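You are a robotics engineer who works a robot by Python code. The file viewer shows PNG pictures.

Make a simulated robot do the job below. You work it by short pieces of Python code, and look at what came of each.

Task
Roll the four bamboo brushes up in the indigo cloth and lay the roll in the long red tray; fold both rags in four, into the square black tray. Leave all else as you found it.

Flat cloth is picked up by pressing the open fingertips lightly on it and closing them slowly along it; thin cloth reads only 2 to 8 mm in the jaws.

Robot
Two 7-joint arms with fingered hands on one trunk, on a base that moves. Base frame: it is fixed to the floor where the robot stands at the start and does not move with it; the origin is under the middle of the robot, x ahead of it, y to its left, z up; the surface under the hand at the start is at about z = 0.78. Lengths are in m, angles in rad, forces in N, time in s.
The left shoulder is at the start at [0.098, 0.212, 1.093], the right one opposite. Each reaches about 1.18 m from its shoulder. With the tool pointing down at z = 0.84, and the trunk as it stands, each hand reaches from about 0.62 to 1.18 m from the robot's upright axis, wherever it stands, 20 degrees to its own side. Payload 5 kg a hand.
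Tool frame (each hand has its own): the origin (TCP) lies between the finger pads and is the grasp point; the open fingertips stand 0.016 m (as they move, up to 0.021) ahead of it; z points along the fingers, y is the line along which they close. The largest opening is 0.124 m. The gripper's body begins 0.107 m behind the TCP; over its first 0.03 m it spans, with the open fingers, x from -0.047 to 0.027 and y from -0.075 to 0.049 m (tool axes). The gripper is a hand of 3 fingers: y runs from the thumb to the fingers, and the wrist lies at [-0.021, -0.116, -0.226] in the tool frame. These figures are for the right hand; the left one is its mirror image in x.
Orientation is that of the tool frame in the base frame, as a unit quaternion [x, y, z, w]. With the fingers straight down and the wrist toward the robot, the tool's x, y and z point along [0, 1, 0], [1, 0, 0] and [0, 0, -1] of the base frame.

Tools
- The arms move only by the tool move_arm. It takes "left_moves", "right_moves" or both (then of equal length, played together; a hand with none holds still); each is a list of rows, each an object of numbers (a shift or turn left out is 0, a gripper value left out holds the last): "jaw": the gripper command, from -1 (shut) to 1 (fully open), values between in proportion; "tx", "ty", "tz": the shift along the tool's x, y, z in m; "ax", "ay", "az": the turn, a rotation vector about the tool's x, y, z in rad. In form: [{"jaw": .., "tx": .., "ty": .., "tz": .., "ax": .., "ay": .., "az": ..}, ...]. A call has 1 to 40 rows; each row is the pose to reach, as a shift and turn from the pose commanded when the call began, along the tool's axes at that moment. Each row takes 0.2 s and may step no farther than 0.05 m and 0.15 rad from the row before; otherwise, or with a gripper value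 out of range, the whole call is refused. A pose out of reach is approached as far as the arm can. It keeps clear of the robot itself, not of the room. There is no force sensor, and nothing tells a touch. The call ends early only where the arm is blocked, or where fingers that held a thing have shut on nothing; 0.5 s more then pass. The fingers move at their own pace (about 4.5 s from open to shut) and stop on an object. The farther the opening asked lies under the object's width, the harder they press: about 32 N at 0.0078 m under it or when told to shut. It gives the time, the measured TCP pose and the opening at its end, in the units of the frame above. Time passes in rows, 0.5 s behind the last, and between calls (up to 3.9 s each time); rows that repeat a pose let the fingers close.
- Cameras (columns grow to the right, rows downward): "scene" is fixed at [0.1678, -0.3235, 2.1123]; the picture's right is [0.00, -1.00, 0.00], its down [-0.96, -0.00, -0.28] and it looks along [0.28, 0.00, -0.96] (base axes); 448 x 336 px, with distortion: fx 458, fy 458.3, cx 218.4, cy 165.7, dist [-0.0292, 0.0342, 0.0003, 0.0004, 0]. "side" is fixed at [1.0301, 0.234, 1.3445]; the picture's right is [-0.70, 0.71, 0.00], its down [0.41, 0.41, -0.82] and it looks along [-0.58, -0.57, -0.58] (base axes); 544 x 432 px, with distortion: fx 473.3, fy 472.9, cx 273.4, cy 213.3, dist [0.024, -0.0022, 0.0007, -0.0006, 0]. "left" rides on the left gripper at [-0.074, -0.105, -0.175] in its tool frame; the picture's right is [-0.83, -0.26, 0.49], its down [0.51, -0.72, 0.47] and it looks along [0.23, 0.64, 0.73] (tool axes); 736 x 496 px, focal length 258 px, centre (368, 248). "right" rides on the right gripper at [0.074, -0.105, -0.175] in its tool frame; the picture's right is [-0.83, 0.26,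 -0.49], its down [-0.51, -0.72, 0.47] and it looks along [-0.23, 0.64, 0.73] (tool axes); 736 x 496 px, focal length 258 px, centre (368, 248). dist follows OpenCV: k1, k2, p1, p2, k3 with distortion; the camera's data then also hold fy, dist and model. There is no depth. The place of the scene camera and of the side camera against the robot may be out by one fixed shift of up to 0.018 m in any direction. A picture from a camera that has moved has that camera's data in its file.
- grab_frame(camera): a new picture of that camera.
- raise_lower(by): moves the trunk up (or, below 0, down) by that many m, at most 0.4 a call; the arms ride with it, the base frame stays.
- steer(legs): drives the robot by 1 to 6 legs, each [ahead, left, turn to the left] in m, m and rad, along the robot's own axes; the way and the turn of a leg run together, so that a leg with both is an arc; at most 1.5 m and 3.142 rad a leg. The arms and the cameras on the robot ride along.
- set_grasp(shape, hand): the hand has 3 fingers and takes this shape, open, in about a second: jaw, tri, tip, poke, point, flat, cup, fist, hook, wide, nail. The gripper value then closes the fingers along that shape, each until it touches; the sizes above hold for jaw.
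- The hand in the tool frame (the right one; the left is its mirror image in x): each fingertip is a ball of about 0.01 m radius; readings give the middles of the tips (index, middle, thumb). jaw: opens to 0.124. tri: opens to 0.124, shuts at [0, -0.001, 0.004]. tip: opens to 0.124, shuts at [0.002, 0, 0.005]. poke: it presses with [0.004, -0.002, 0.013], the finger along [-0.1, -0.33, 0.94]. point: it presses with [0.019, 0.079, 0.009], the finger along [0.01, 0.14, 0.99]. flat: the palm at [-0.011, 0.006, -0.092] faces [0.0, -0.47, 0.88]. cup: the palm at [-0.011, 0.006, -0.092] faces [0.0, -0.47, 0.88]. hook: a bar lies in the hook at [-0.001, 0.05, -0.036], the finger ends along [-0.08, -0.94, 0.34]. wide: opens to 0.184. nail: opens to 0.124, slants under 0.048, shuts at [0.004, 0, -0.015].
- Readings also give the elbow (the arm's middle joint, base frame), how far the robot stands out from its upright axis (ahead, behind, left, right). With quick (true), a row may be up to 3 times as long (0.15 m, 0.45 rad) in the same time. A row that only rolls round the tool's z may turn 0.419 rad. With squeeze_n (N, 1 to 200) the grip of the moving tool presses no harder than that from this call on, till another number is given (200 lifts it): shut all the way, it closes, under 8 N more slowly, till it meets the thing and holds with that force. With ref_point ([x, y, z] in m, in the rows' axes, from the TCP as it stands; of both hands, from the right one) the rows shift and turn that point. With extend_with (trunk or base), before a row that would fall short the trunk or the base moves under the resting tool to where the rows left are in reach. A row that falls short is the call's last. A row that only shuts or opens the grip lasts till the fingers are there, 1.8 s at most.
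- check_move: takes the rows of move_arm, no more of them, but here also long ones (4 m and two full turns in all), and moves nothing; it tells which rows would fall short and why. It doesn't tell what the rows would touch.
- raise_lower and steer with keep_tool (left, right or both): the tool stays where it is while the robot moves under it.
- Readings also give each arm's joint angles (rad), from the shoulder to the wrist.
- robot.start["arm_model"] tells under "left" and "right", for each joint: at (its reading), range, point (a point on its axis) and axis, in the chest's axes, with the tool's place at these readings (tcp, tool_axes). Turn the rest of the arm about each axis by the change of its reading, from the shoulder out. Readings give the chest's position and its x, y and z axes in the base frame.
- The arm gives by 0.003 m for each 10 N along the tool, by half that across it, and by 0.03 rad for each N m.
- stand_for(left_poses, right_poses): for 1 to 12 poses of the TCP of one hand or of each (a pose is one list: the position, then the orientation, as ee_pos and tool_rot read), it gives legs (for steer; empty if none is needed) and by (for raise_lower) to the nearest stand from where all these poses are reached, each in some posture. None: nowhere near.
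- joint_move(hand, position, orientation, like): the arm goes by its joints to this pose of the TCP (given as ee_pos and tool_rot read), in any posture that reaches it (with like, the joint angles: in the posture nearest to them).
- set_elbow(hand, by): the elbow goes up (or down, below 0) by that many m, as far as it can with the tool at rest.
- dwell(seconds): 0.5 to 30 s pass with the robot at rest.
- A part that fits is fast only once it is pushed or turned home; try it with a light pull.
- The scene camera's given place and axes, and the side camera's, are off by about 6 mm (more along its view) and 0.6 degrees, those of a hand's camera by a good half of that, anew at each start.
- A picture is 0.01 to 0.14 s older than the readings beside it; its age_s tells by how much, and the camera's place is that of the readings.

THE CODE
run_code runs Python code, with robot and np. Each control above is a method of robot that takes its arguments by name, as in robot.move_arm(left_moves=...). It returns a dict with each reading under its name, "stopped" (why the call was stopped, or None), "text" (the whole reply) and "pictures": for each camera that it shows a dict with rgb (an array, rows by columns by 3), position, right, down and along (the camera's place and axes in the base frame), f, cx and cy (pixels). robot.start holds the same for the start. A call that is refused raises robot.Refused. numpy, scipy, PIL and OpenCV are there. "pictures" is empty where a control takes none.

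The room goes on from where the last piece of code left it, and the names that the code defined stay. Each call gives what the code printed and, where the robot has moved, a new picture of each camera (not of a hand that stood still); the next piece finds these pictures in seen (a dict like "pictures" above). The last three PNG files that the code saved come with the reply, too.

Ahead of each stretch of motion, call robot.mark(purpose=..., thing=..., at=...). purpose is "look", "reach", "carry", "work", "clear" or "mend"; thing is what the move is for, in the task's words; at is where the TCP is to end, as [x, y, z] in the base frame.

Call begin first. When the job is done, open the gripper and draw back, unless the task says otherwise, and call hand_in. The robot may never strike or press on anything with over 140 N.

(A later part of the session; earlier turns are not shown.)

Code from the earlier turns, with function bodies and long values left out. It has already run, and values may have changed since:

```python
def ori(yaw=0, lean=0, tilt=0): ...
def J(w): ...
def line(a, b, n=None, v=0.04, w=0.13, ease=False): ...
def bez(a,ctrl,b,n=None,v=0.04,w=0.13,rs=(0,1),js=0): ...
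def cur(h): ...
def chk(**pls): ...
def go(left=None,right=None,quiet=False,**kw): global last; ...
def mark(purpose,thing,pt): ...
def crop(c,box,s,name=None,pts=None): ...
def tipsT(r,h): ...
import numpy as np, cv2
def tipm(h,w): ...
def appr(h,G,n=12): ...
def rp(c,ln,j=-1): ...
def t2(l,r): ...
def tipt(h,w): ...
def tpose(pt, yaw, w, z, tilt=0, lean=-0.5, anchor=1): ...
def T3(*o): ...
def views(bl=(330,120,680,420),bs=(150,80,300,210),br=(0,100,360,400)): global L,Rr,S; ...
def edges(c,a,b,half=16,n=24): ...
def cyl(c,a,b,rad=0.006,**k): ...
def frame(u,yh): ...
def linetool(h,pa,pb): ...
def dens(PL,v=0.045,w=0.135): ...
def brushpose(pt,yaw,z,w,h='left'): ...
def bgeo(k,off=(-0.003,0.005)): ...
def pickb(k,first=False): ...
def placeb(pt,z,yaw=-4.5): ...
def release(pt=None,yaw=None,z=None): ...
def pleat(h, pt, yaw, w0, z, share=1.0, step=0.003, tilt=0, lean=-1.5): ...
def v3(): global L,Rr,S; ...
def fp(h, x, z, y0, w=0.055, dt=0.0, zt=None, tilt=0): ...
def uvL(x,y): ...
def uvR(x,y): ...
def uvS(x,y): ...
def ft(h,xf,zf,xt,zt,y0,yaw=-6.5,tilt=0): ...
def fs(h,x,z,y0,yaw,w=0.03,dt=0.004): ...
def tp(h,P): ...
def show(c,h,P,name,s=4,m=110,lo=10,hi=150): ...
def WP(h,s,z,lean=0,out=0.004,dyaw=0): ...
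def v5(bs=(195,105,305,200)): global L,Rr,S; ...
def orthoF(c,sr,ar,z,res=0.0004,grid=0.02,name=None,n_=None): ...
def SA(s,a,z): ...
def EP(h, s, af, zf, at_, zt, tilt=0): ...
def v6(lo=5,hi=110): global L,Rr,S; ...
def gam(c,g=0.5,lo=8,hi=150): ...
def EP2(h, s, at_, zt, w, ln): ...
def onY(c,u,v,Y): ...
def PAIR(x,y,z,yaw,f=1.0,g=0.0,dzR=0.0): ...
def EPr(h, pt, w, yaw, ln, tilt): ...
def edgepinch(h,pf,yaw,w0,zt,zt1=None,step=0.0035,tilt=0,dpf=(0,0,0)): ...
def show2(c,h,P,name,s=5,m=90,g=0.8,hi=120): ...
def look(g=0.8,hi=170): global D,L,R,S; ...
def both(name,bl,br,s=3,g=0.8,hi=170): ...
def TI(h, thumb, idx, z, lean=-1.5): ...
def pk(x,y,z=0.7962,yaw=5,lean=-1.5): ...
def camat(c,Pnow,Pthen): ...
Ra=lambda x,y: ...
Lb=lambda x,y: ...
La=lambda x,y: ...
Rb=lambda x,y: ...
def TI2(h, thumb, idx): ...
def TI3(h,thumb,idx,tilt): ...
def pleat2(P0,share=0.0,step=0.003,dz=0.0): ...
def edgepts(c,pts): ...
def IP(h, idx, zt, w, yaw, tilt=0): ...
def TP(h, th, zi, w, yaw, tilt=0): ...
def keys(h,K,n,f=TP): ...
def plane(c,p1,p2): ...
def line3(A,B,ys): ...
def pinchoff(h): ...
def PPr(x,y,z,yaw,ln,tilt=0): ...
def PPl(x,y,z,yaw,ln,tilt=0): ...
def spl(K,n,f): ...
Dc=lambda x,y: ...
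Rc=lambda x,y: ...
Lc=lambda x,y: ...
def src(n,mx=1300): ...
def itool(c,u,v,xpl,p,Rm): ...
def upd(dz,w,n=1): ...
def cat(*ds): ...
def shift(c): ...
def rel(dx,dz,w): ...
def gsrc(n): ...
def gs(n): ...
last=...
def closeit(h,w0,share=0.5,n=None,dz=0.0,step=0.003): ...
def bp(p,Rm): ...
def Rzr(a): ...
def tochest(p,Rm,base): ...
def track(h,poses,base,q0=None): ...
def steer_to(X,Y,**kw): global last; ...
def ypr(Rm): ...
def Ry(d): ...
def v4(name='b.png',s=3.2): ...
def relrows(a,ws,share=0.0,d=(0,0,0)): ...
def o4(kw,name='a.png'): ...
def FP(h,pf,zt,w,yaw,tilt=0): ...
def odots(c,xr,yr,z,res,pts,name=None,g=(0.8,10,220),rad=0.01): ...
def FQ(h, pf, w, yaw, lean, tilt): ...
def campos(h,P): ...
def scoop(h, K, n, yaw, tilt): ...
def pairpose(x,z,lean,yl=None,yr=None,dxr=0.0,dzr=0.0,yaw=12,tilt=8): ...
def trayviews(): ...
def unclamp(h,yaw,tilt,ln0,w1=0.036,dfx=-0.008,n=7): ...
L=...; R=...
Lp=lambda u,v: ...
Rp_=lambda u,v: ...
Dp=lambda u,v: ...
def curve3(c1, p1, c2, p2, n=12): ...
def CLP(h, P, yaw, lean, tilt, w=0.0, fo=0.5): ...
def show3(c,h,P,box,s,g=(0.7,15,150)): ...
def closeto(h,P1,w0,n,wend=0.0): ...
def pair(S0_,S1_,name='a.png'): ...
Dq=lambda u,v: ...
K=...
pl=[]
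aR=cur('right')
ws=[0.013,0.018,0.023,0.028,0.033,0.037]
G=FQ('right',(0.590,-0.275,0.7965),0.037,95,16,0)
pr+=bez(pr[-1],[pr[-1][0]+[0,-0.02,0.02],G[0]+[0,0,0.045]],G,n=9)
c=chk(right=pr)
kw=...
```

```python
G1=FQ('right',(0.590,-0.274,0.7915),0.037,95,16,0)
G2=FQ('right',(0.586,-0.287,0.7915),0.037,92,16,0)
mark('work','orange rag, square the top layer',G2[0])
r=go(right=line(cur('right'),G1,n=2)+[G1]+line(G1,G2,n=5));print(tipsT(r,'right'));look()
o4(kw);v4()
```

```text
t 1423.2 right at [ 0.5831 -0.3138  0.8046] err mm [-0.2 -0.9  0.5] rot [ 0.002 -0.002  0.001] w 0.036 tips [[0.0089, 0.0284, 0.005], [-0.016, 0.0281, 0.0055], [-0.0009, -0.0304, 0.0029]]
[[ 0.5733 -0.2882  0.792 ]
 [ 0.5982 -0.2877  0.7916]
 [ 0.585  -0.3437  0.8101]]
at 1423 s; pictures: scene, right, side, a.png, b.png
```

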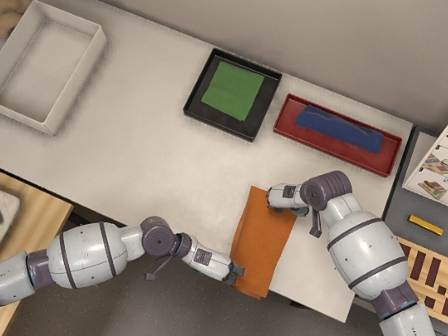

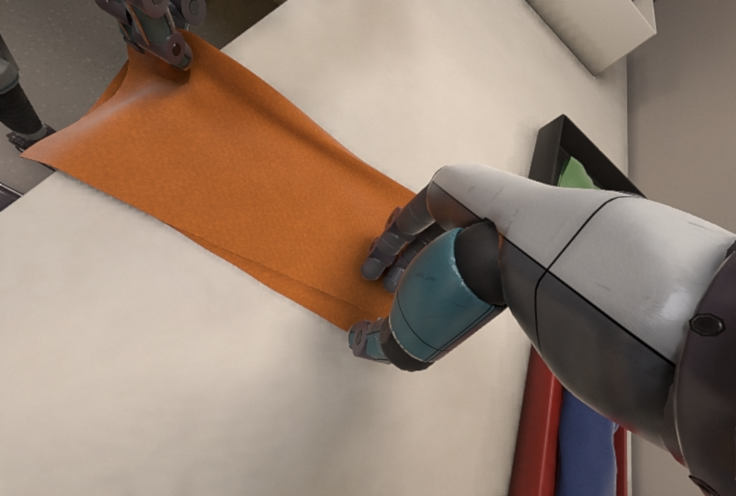

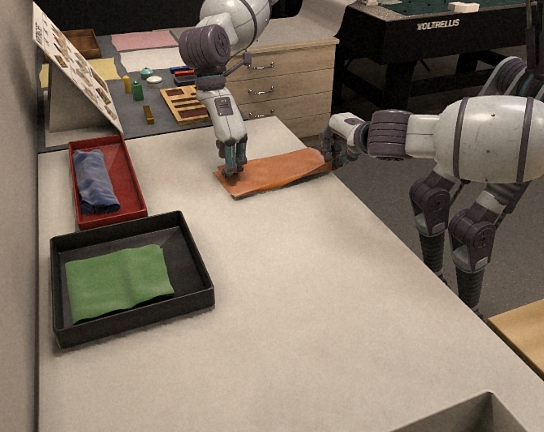

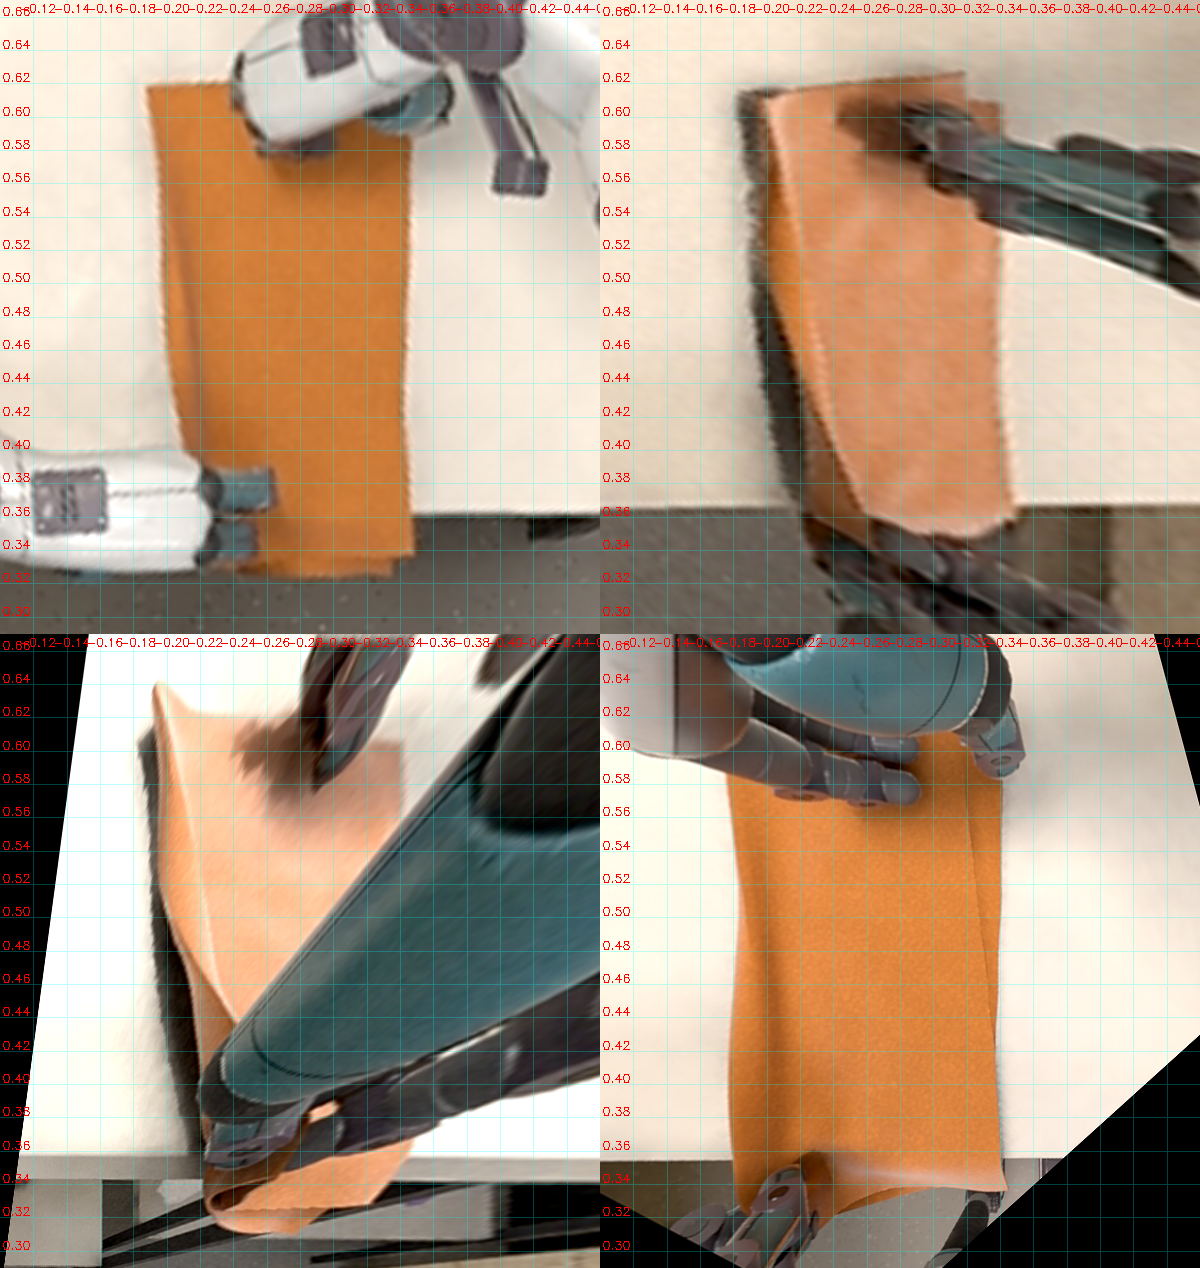

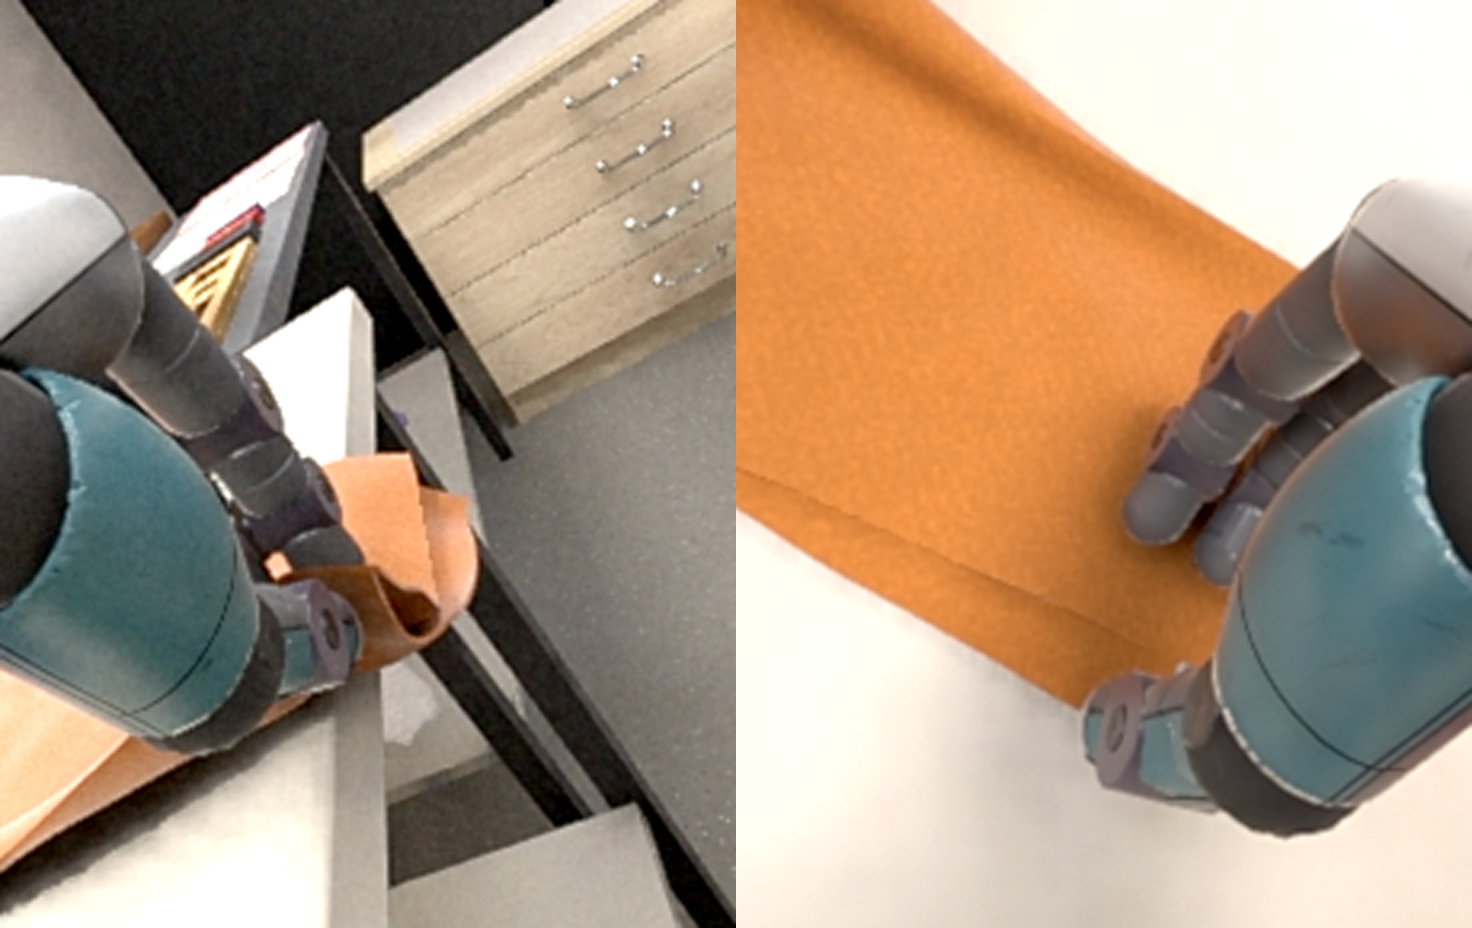

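```python
def IQ(h,p,w,yaw,lean,tilt):
    Rm=ori(yaw,lean,tilt);return (np.array(p,float)-Rm@tipm(h,w)[0],Rm,J(w))
for tl in(-12,12): print(tl,tp('right',IQ('right',(0.615,-0.303,0.80),0.037,92,16,tl)))
tl=[t for t in(-12,12) if tp('right',IQ('right',(0.615,-0.303,0.80),0.037,92,16,t))[1][2]>0.80][0]
H=IQ('right',(0.615,-0.303,0.803),0.037,92,16,tl)
a=cur('right')
pr=[(a[0]+[0,0,0.006],a[1],a[2])];pr+=bez(pr[-1],[a[0]+[0.003,0,0.025],H[0]+[-0.003,0,0.015]],H,n=6)
c=chk(right=pr)
if 'every row' in c['text']:
    mark('mend','orange rag, top layer far corner',H[0])
    r=go(right=pr);print(tipsT(r,'right'));look()
    TR=tipsT(last,'right')
    odots(R,(0.56,0.66),(-0.38,-0.24),0.782,0.00015,TR,'a.png',g=(0.8,10,200))
    crop(gam(R,0.8,10,200),(290,220,440,380),6,'b.png')
```

```text
-12 [[ 0.615  -0.303   0.8   ]
 [ 0.6398 -0.3031  0.7948]
 [ 0.626  -0.3581  0.8152]]
12 [[ 0.615  -0.303   0.8   ]
 [ 0.6397 -0.3002  0.8049]
 [ 0.6255 -0.3571  0.8188]]
CHECK every row is in reach
right fingertips at the last pose, as now bent (base frame): [[0.441, -0.525, 0.803], [0.465, -0.533, 0.808], [0.43, -0.58, 0.822]]
t 1425.0 right at [ 0.6232 -0.3283  0.8176] err mm [-0.5 -0.5  0.4] rot [ 0.001 -0.001 -0.   ] w 0.036 tips [[0.0089, 0.0284, 0.005], [-0.016, 0.0281, 0.0055], [0.0004, -0.0299, 0.0036]]
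[[ 0.6146 -0.3031  0.8033]
 [ 0.639  -0.3013  0.8079]
 [ 0.6245 -0.358   0.8223]]
at 1425 s; pictures: scene, right, side, a.png, b.png
```

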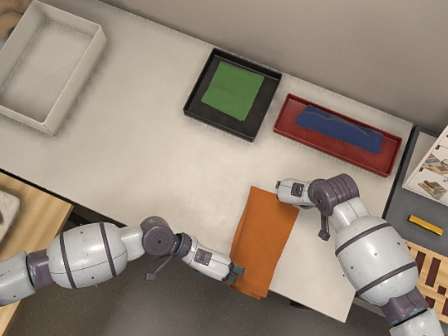

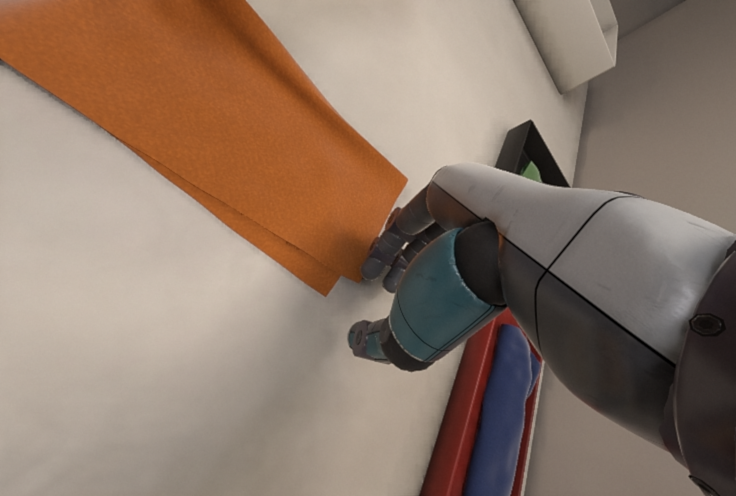

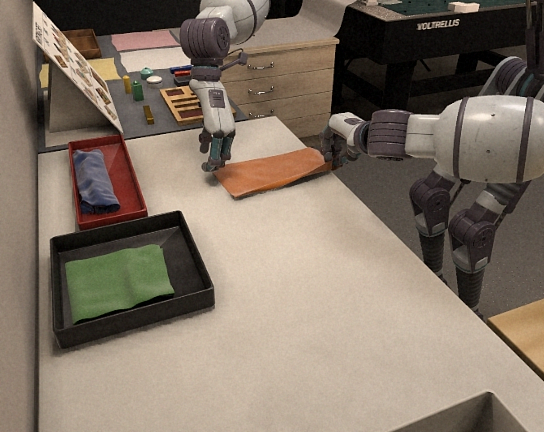

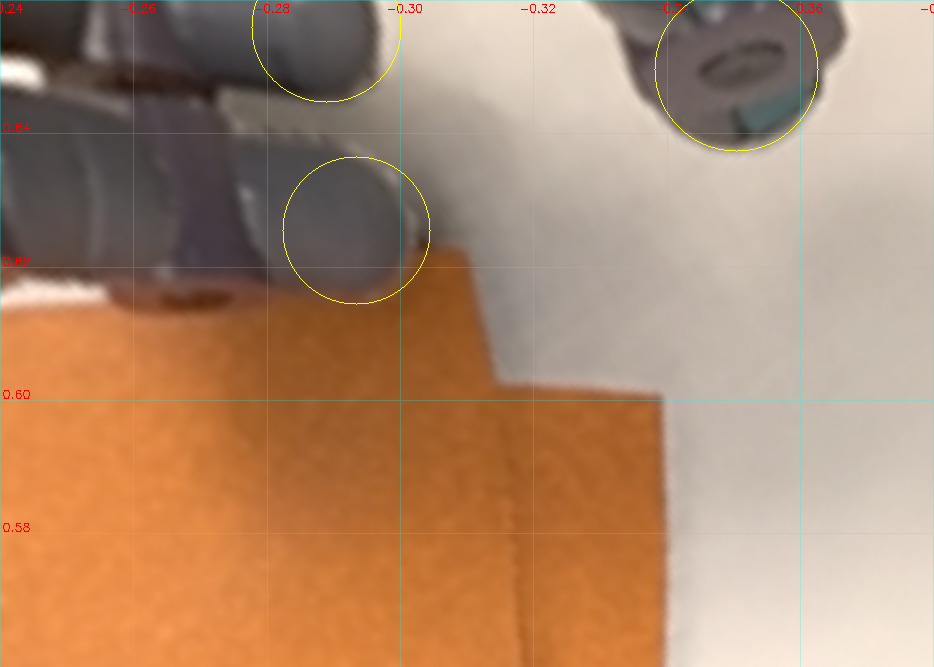

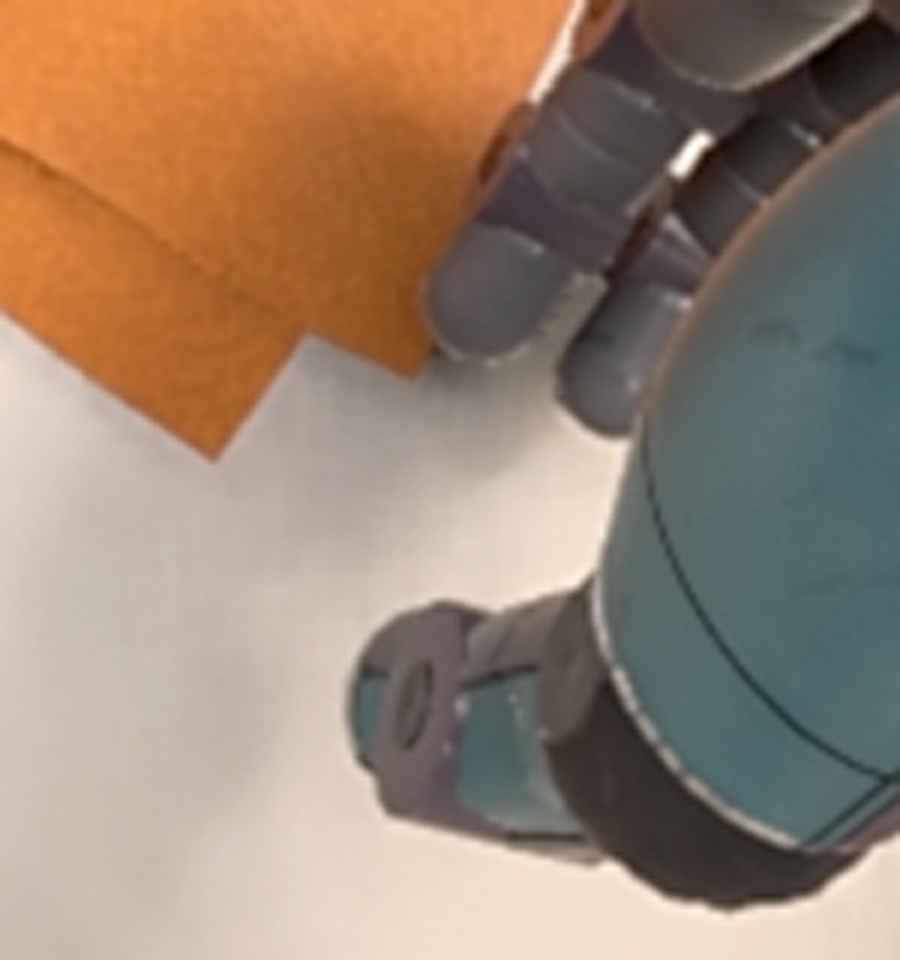

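```python
G1=IQ('right',(0.616,-0.301,0.7895),0.037,92,16,12)
G2=IQ('right',(0.612,-0.317,0.7895),0.037,90,16,12)
mark('work','orange rag, square the top layer',G2[0])
r=go(right=line(cur('right'),G1,n=3,ease=True)+line(G1,G2,n=5));print(tipsT(r,'right'));look()
TR=tipsT(last,'right')
odots(R,(0.54,0.66),(-0.38,-0.22),0.782,0.00015,TR,'b.png',g=(0.8,10,200))
o4(kw)
```

```text
t 1427.0 right at [ 0.619  -0.3428  0.8048] err mm [-0.7 -0.7  1.1] rot [ 0.004 -0.002 -0.002] w 0.0361 tips [[0.0089, 0.0284, 0.005], [-0.016, 0.0281, 0.0055], [0.0004, -0.0299, 0.0036]]
[[ 0.6114 -0.3173  0.7906]
 [ 0.6359 -0.3163  0.7952]
 [ 0.6193 -0.3725  0.8095]]
at 1428 s; pictures: scene, right, side, b.png, a.png
```

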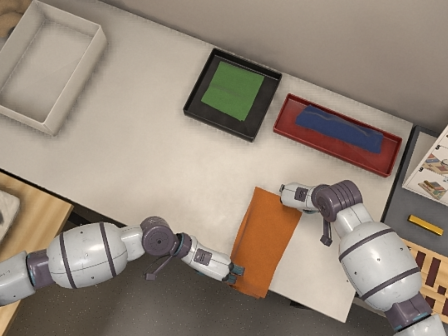

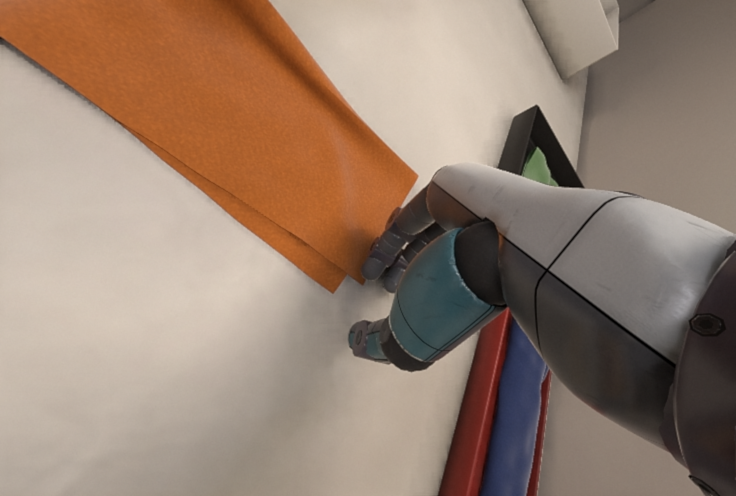

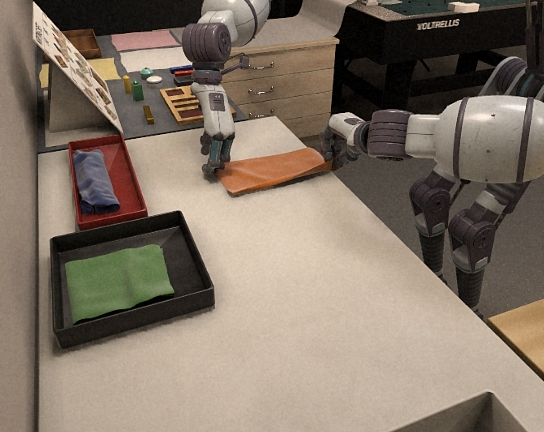

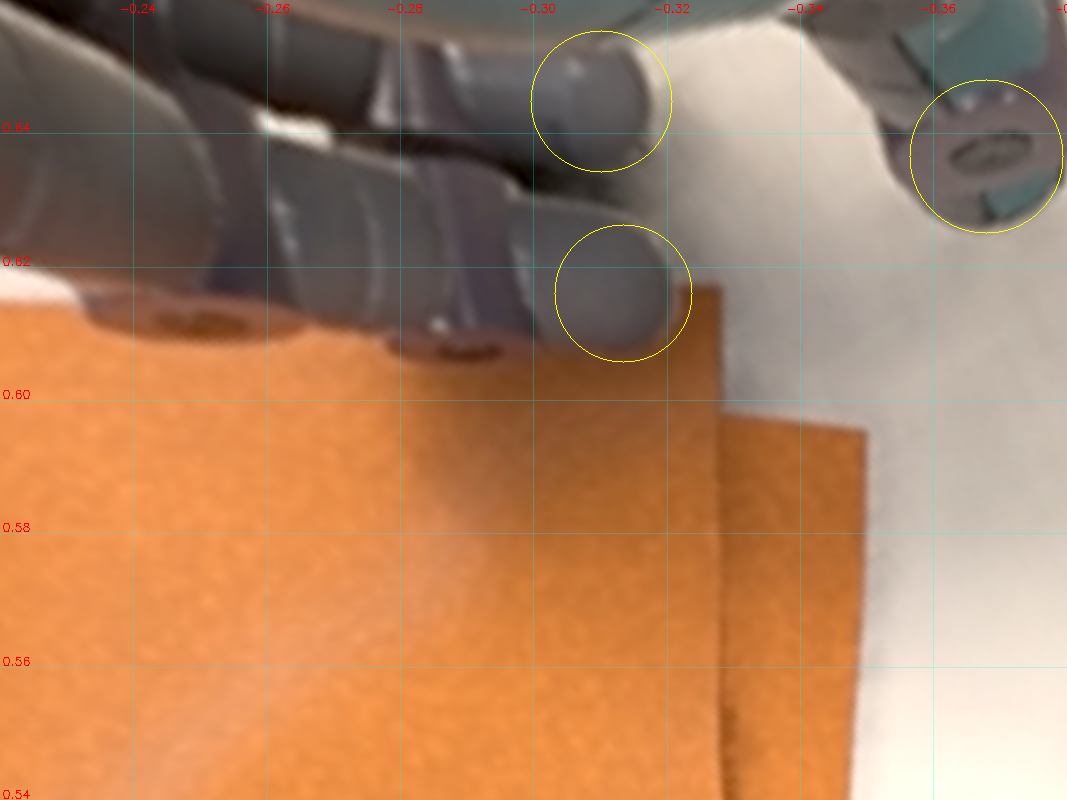

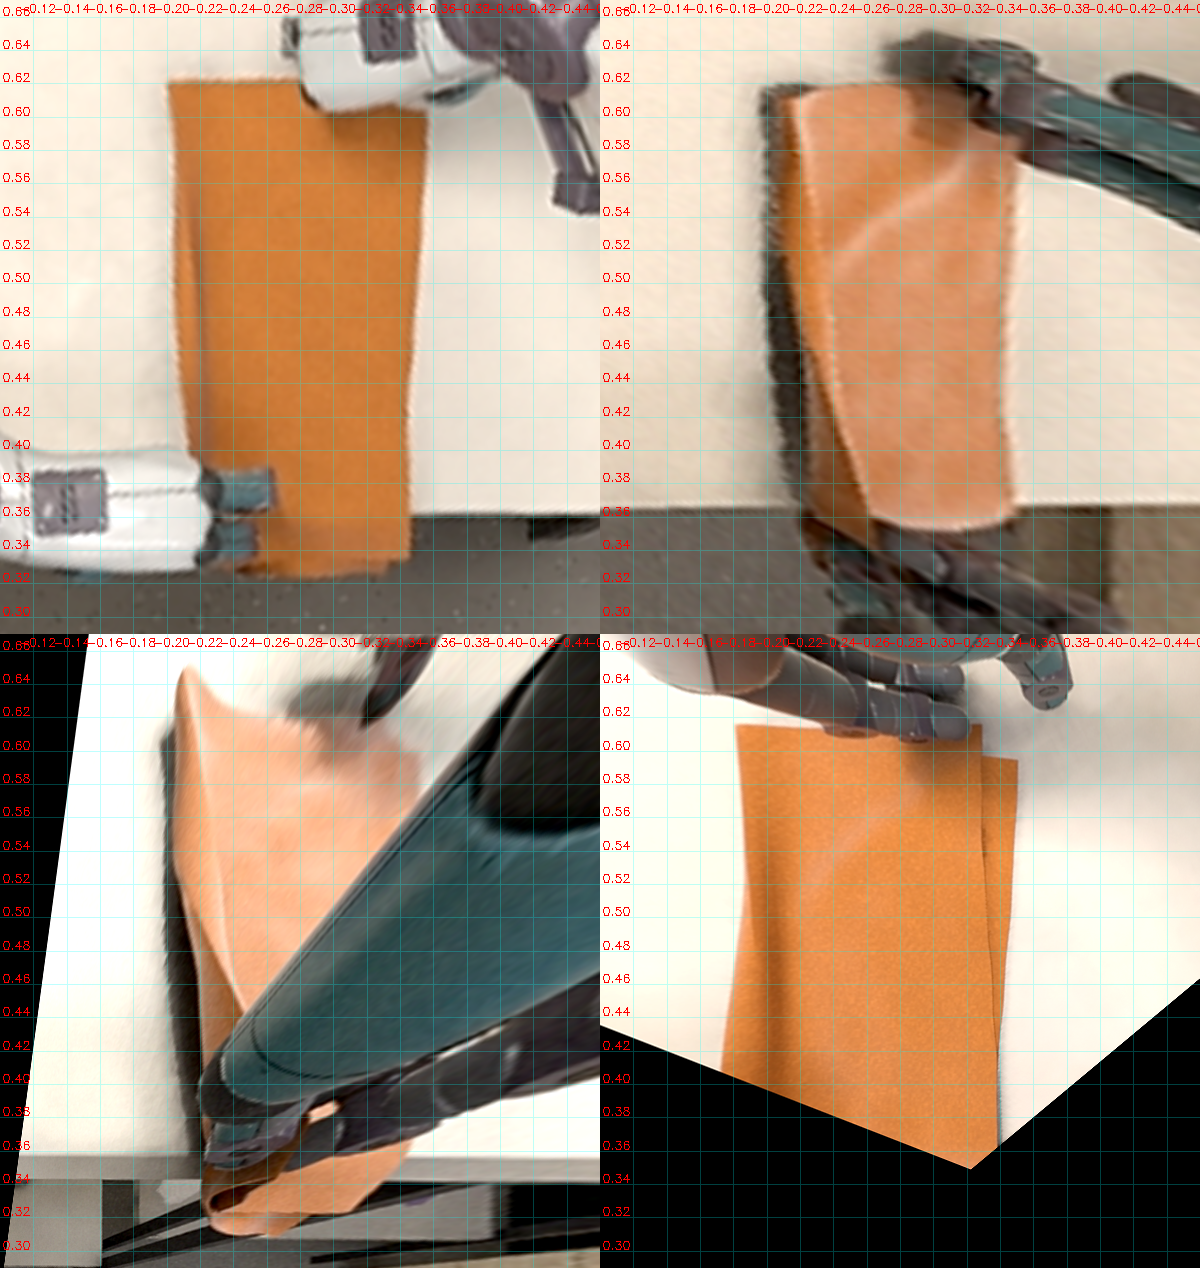

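```python
G3=IQ('right',(0.604,-0.337,0.7895),0.037,87,16,12)
mark('work','orange rag, square the top layer',G3[0])
r=go(right=line(cur('right'),G3,n=5));print(tipsT(r,'right'));look()
TR=tipsT(last,'right')
odots(R,(0.54,0.66),(-0.40,-0.24),0.782,0.00015,TR,'b.png',g=(0.8,10,200))
o4(kw)
```

```text
t 1429.3 right at [ 0.6097 -0.3638  0.805 ] err mm [-0.8 -1.4  1.3] rot [ 0.002 -0.004 -0.002] w 0.0367 tips [[0.0085, 0.0282, 0.0052], [-0.016, 0.0281, 0.0055], [0.0004, -0.0299, 0.0036]]
[[ 0.6039 -0.3382  0.7907]
 [ 0.6279 -0.3383  0.7954]
 [ 0.6084 -0.3935  0.8097]]
at 1430 s; pictures: scene, right, side, b.png, a.png
```

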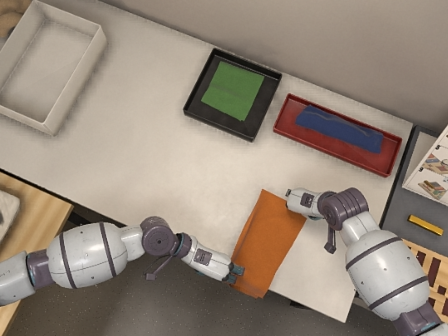

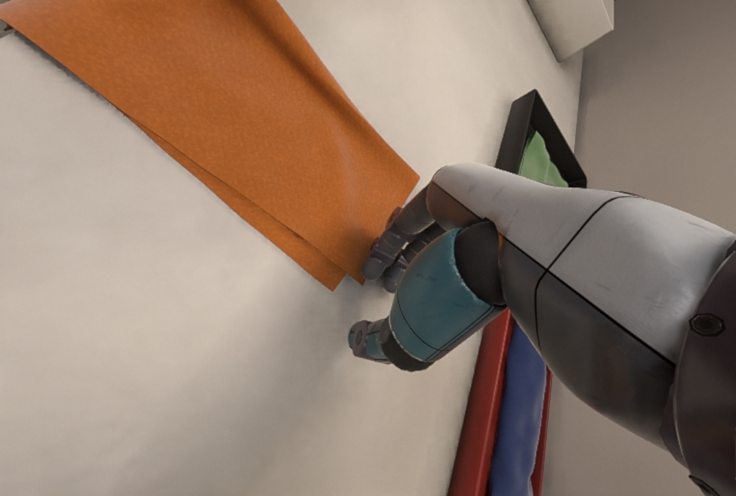

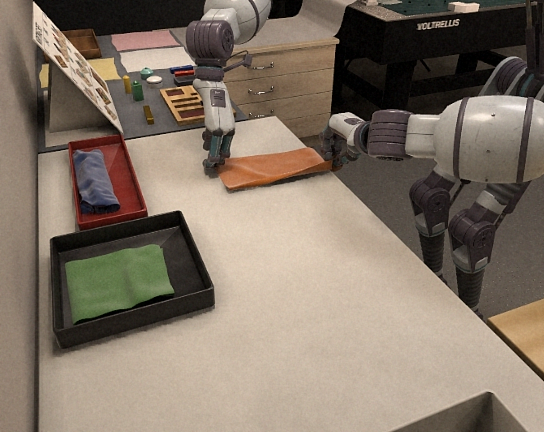

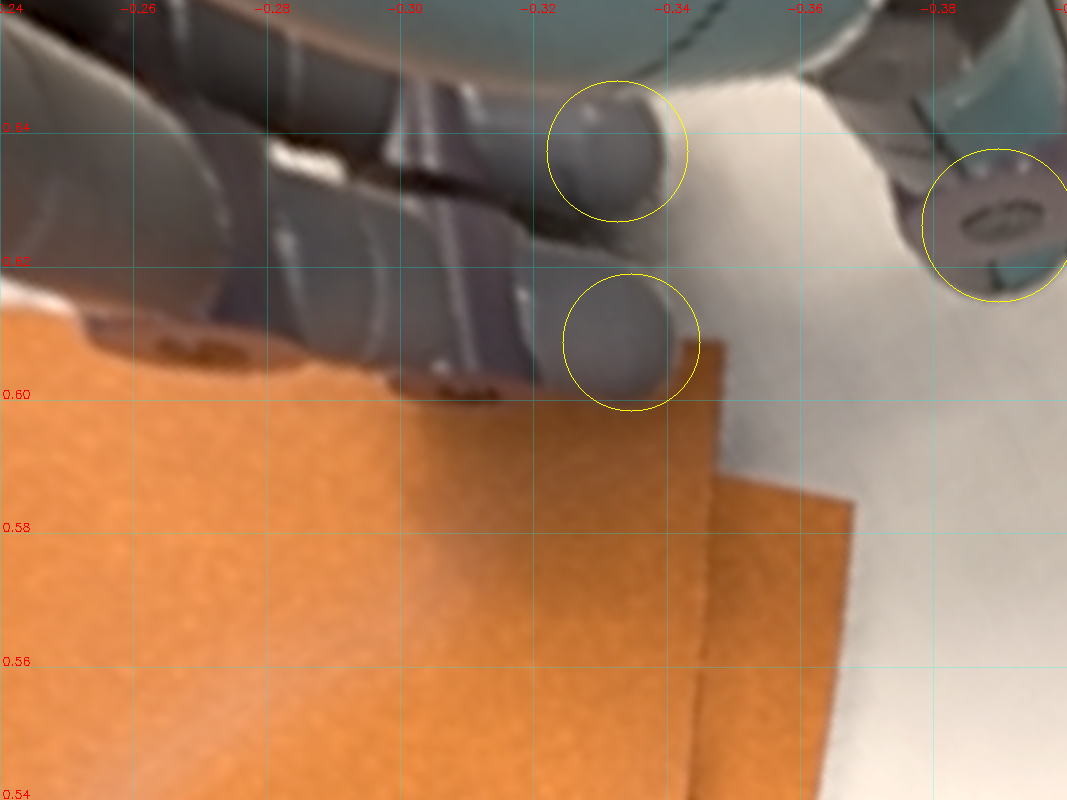

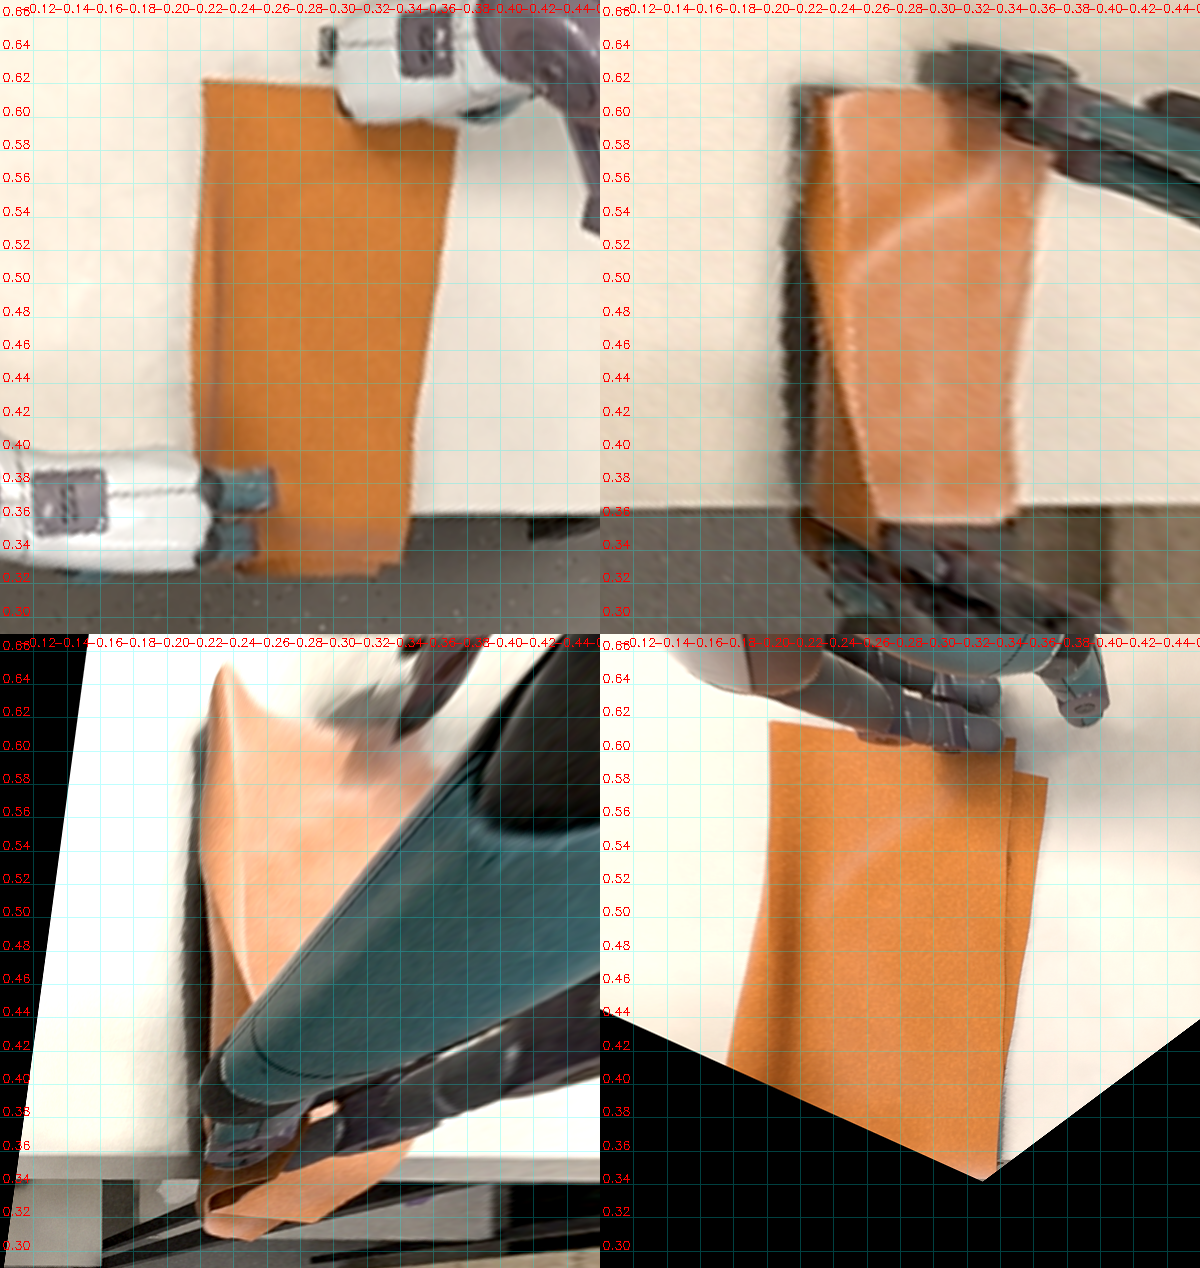

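```python
a=cur('right')
G1=IQ('right',(0.576,-0.3615,0.7890),0.037,87,16,12)
pr=[(a[0]+[0,0,0.005],a[1],a[2])];pr+=bez(pr[-1],[a[0]+[-0.002,-0.002,0.024],G1[0]+[0,0,0.026]],(G1[0]+[0,0,0.008],G1[1],G1[2]),n=6)
mark('mend','orange rag, bottom layer far corner',G1[0])
r=go(right=pr);look();TR=tipsT(last,'right');print(TR)
odots(R,(0.54,0.66),(-0.40,-0.24),0.782,0.00015,TR,'b.png',g=(0.8,10,200))
```

```text
t 1432.0 right at [ 0.5827 -0.3884  0.8122] err mm [ 0.2 -1.5  1. ] rot [ 0.002 -0.004 -0.002] w 0.0371 tips [[0.0078, 0.0275, 0.0039], [-0.016, 0.0281, 0.0055], [0.0004, -0.0299, 0.0036]]
[[ 0.5773 -0.3631  0.7994]
 [ 0.6009 -0.3629  0.8026]
 [ 0.5814 -0.4181  0.8169]]
at 1432 s; pictures: scene, right, side, b.png
```

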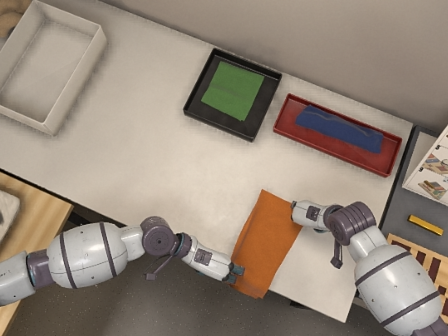

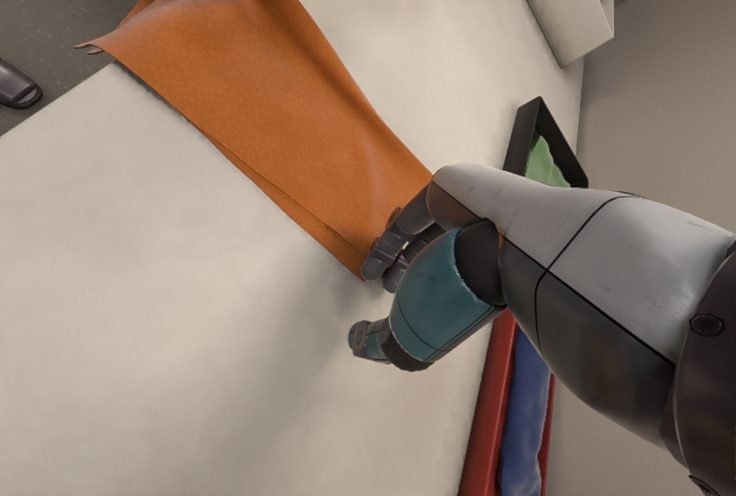

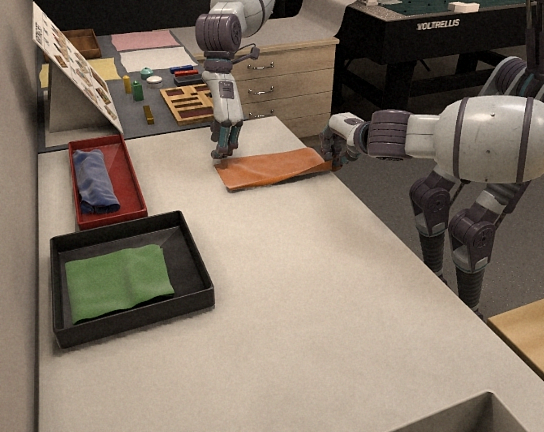

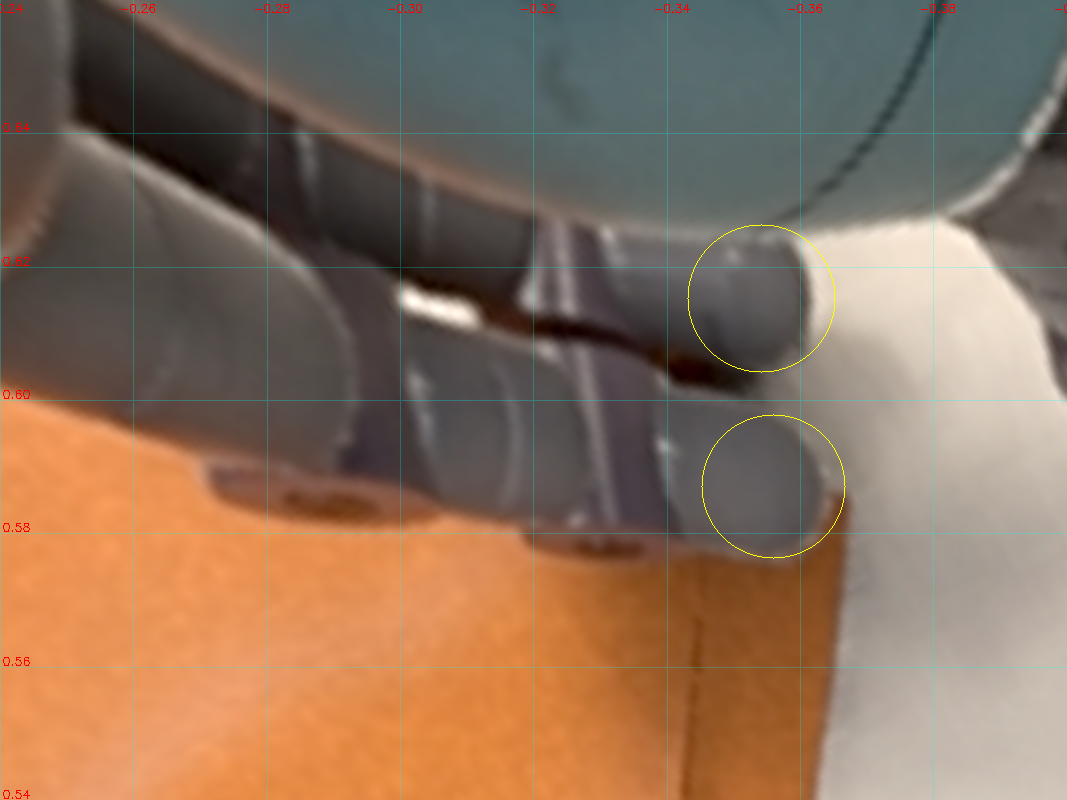

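```python
G1=IQ('right',(0.575,-0.3605,0.7885),0.037,87,16,12)
G2=IQ('right',(0.595,-0.336,0.7885),0.037,91,16,12)
mark('work','orange rag, square the layers',G2[0])
r=go(right=line(cur('right'),G1,n=3,ease=True)+line(G1,G2,n=7));look();TR=tipsT(last,'right');print(TR)
odots(R,(0.54,0.66),(-0.38,-0.22),0.782,0.00015,TR,'b.png',g=(0.8,10,200));o4(kw)
```

```text
t 1434.5 right at [ 0.6027 -0.3618  0.8046] err mm [-0.5 -0.9  1.9] rot [ 0.002  0.001 -0.004] w 0.0364 tips [[0.0083, 0.0275, 0.005], [-0.016, 0.0281, 0.0055], [0.0004, -0.0299, 0.0036]]
[[ 0.5953 -0.3373  0.7907]
 [ 0.6191 -0.3351  0.7949]
 [ 0.6035 -0.3916  0.8093]]
at 1435 s; pictures: scene, right, side, b.png, a.png
```

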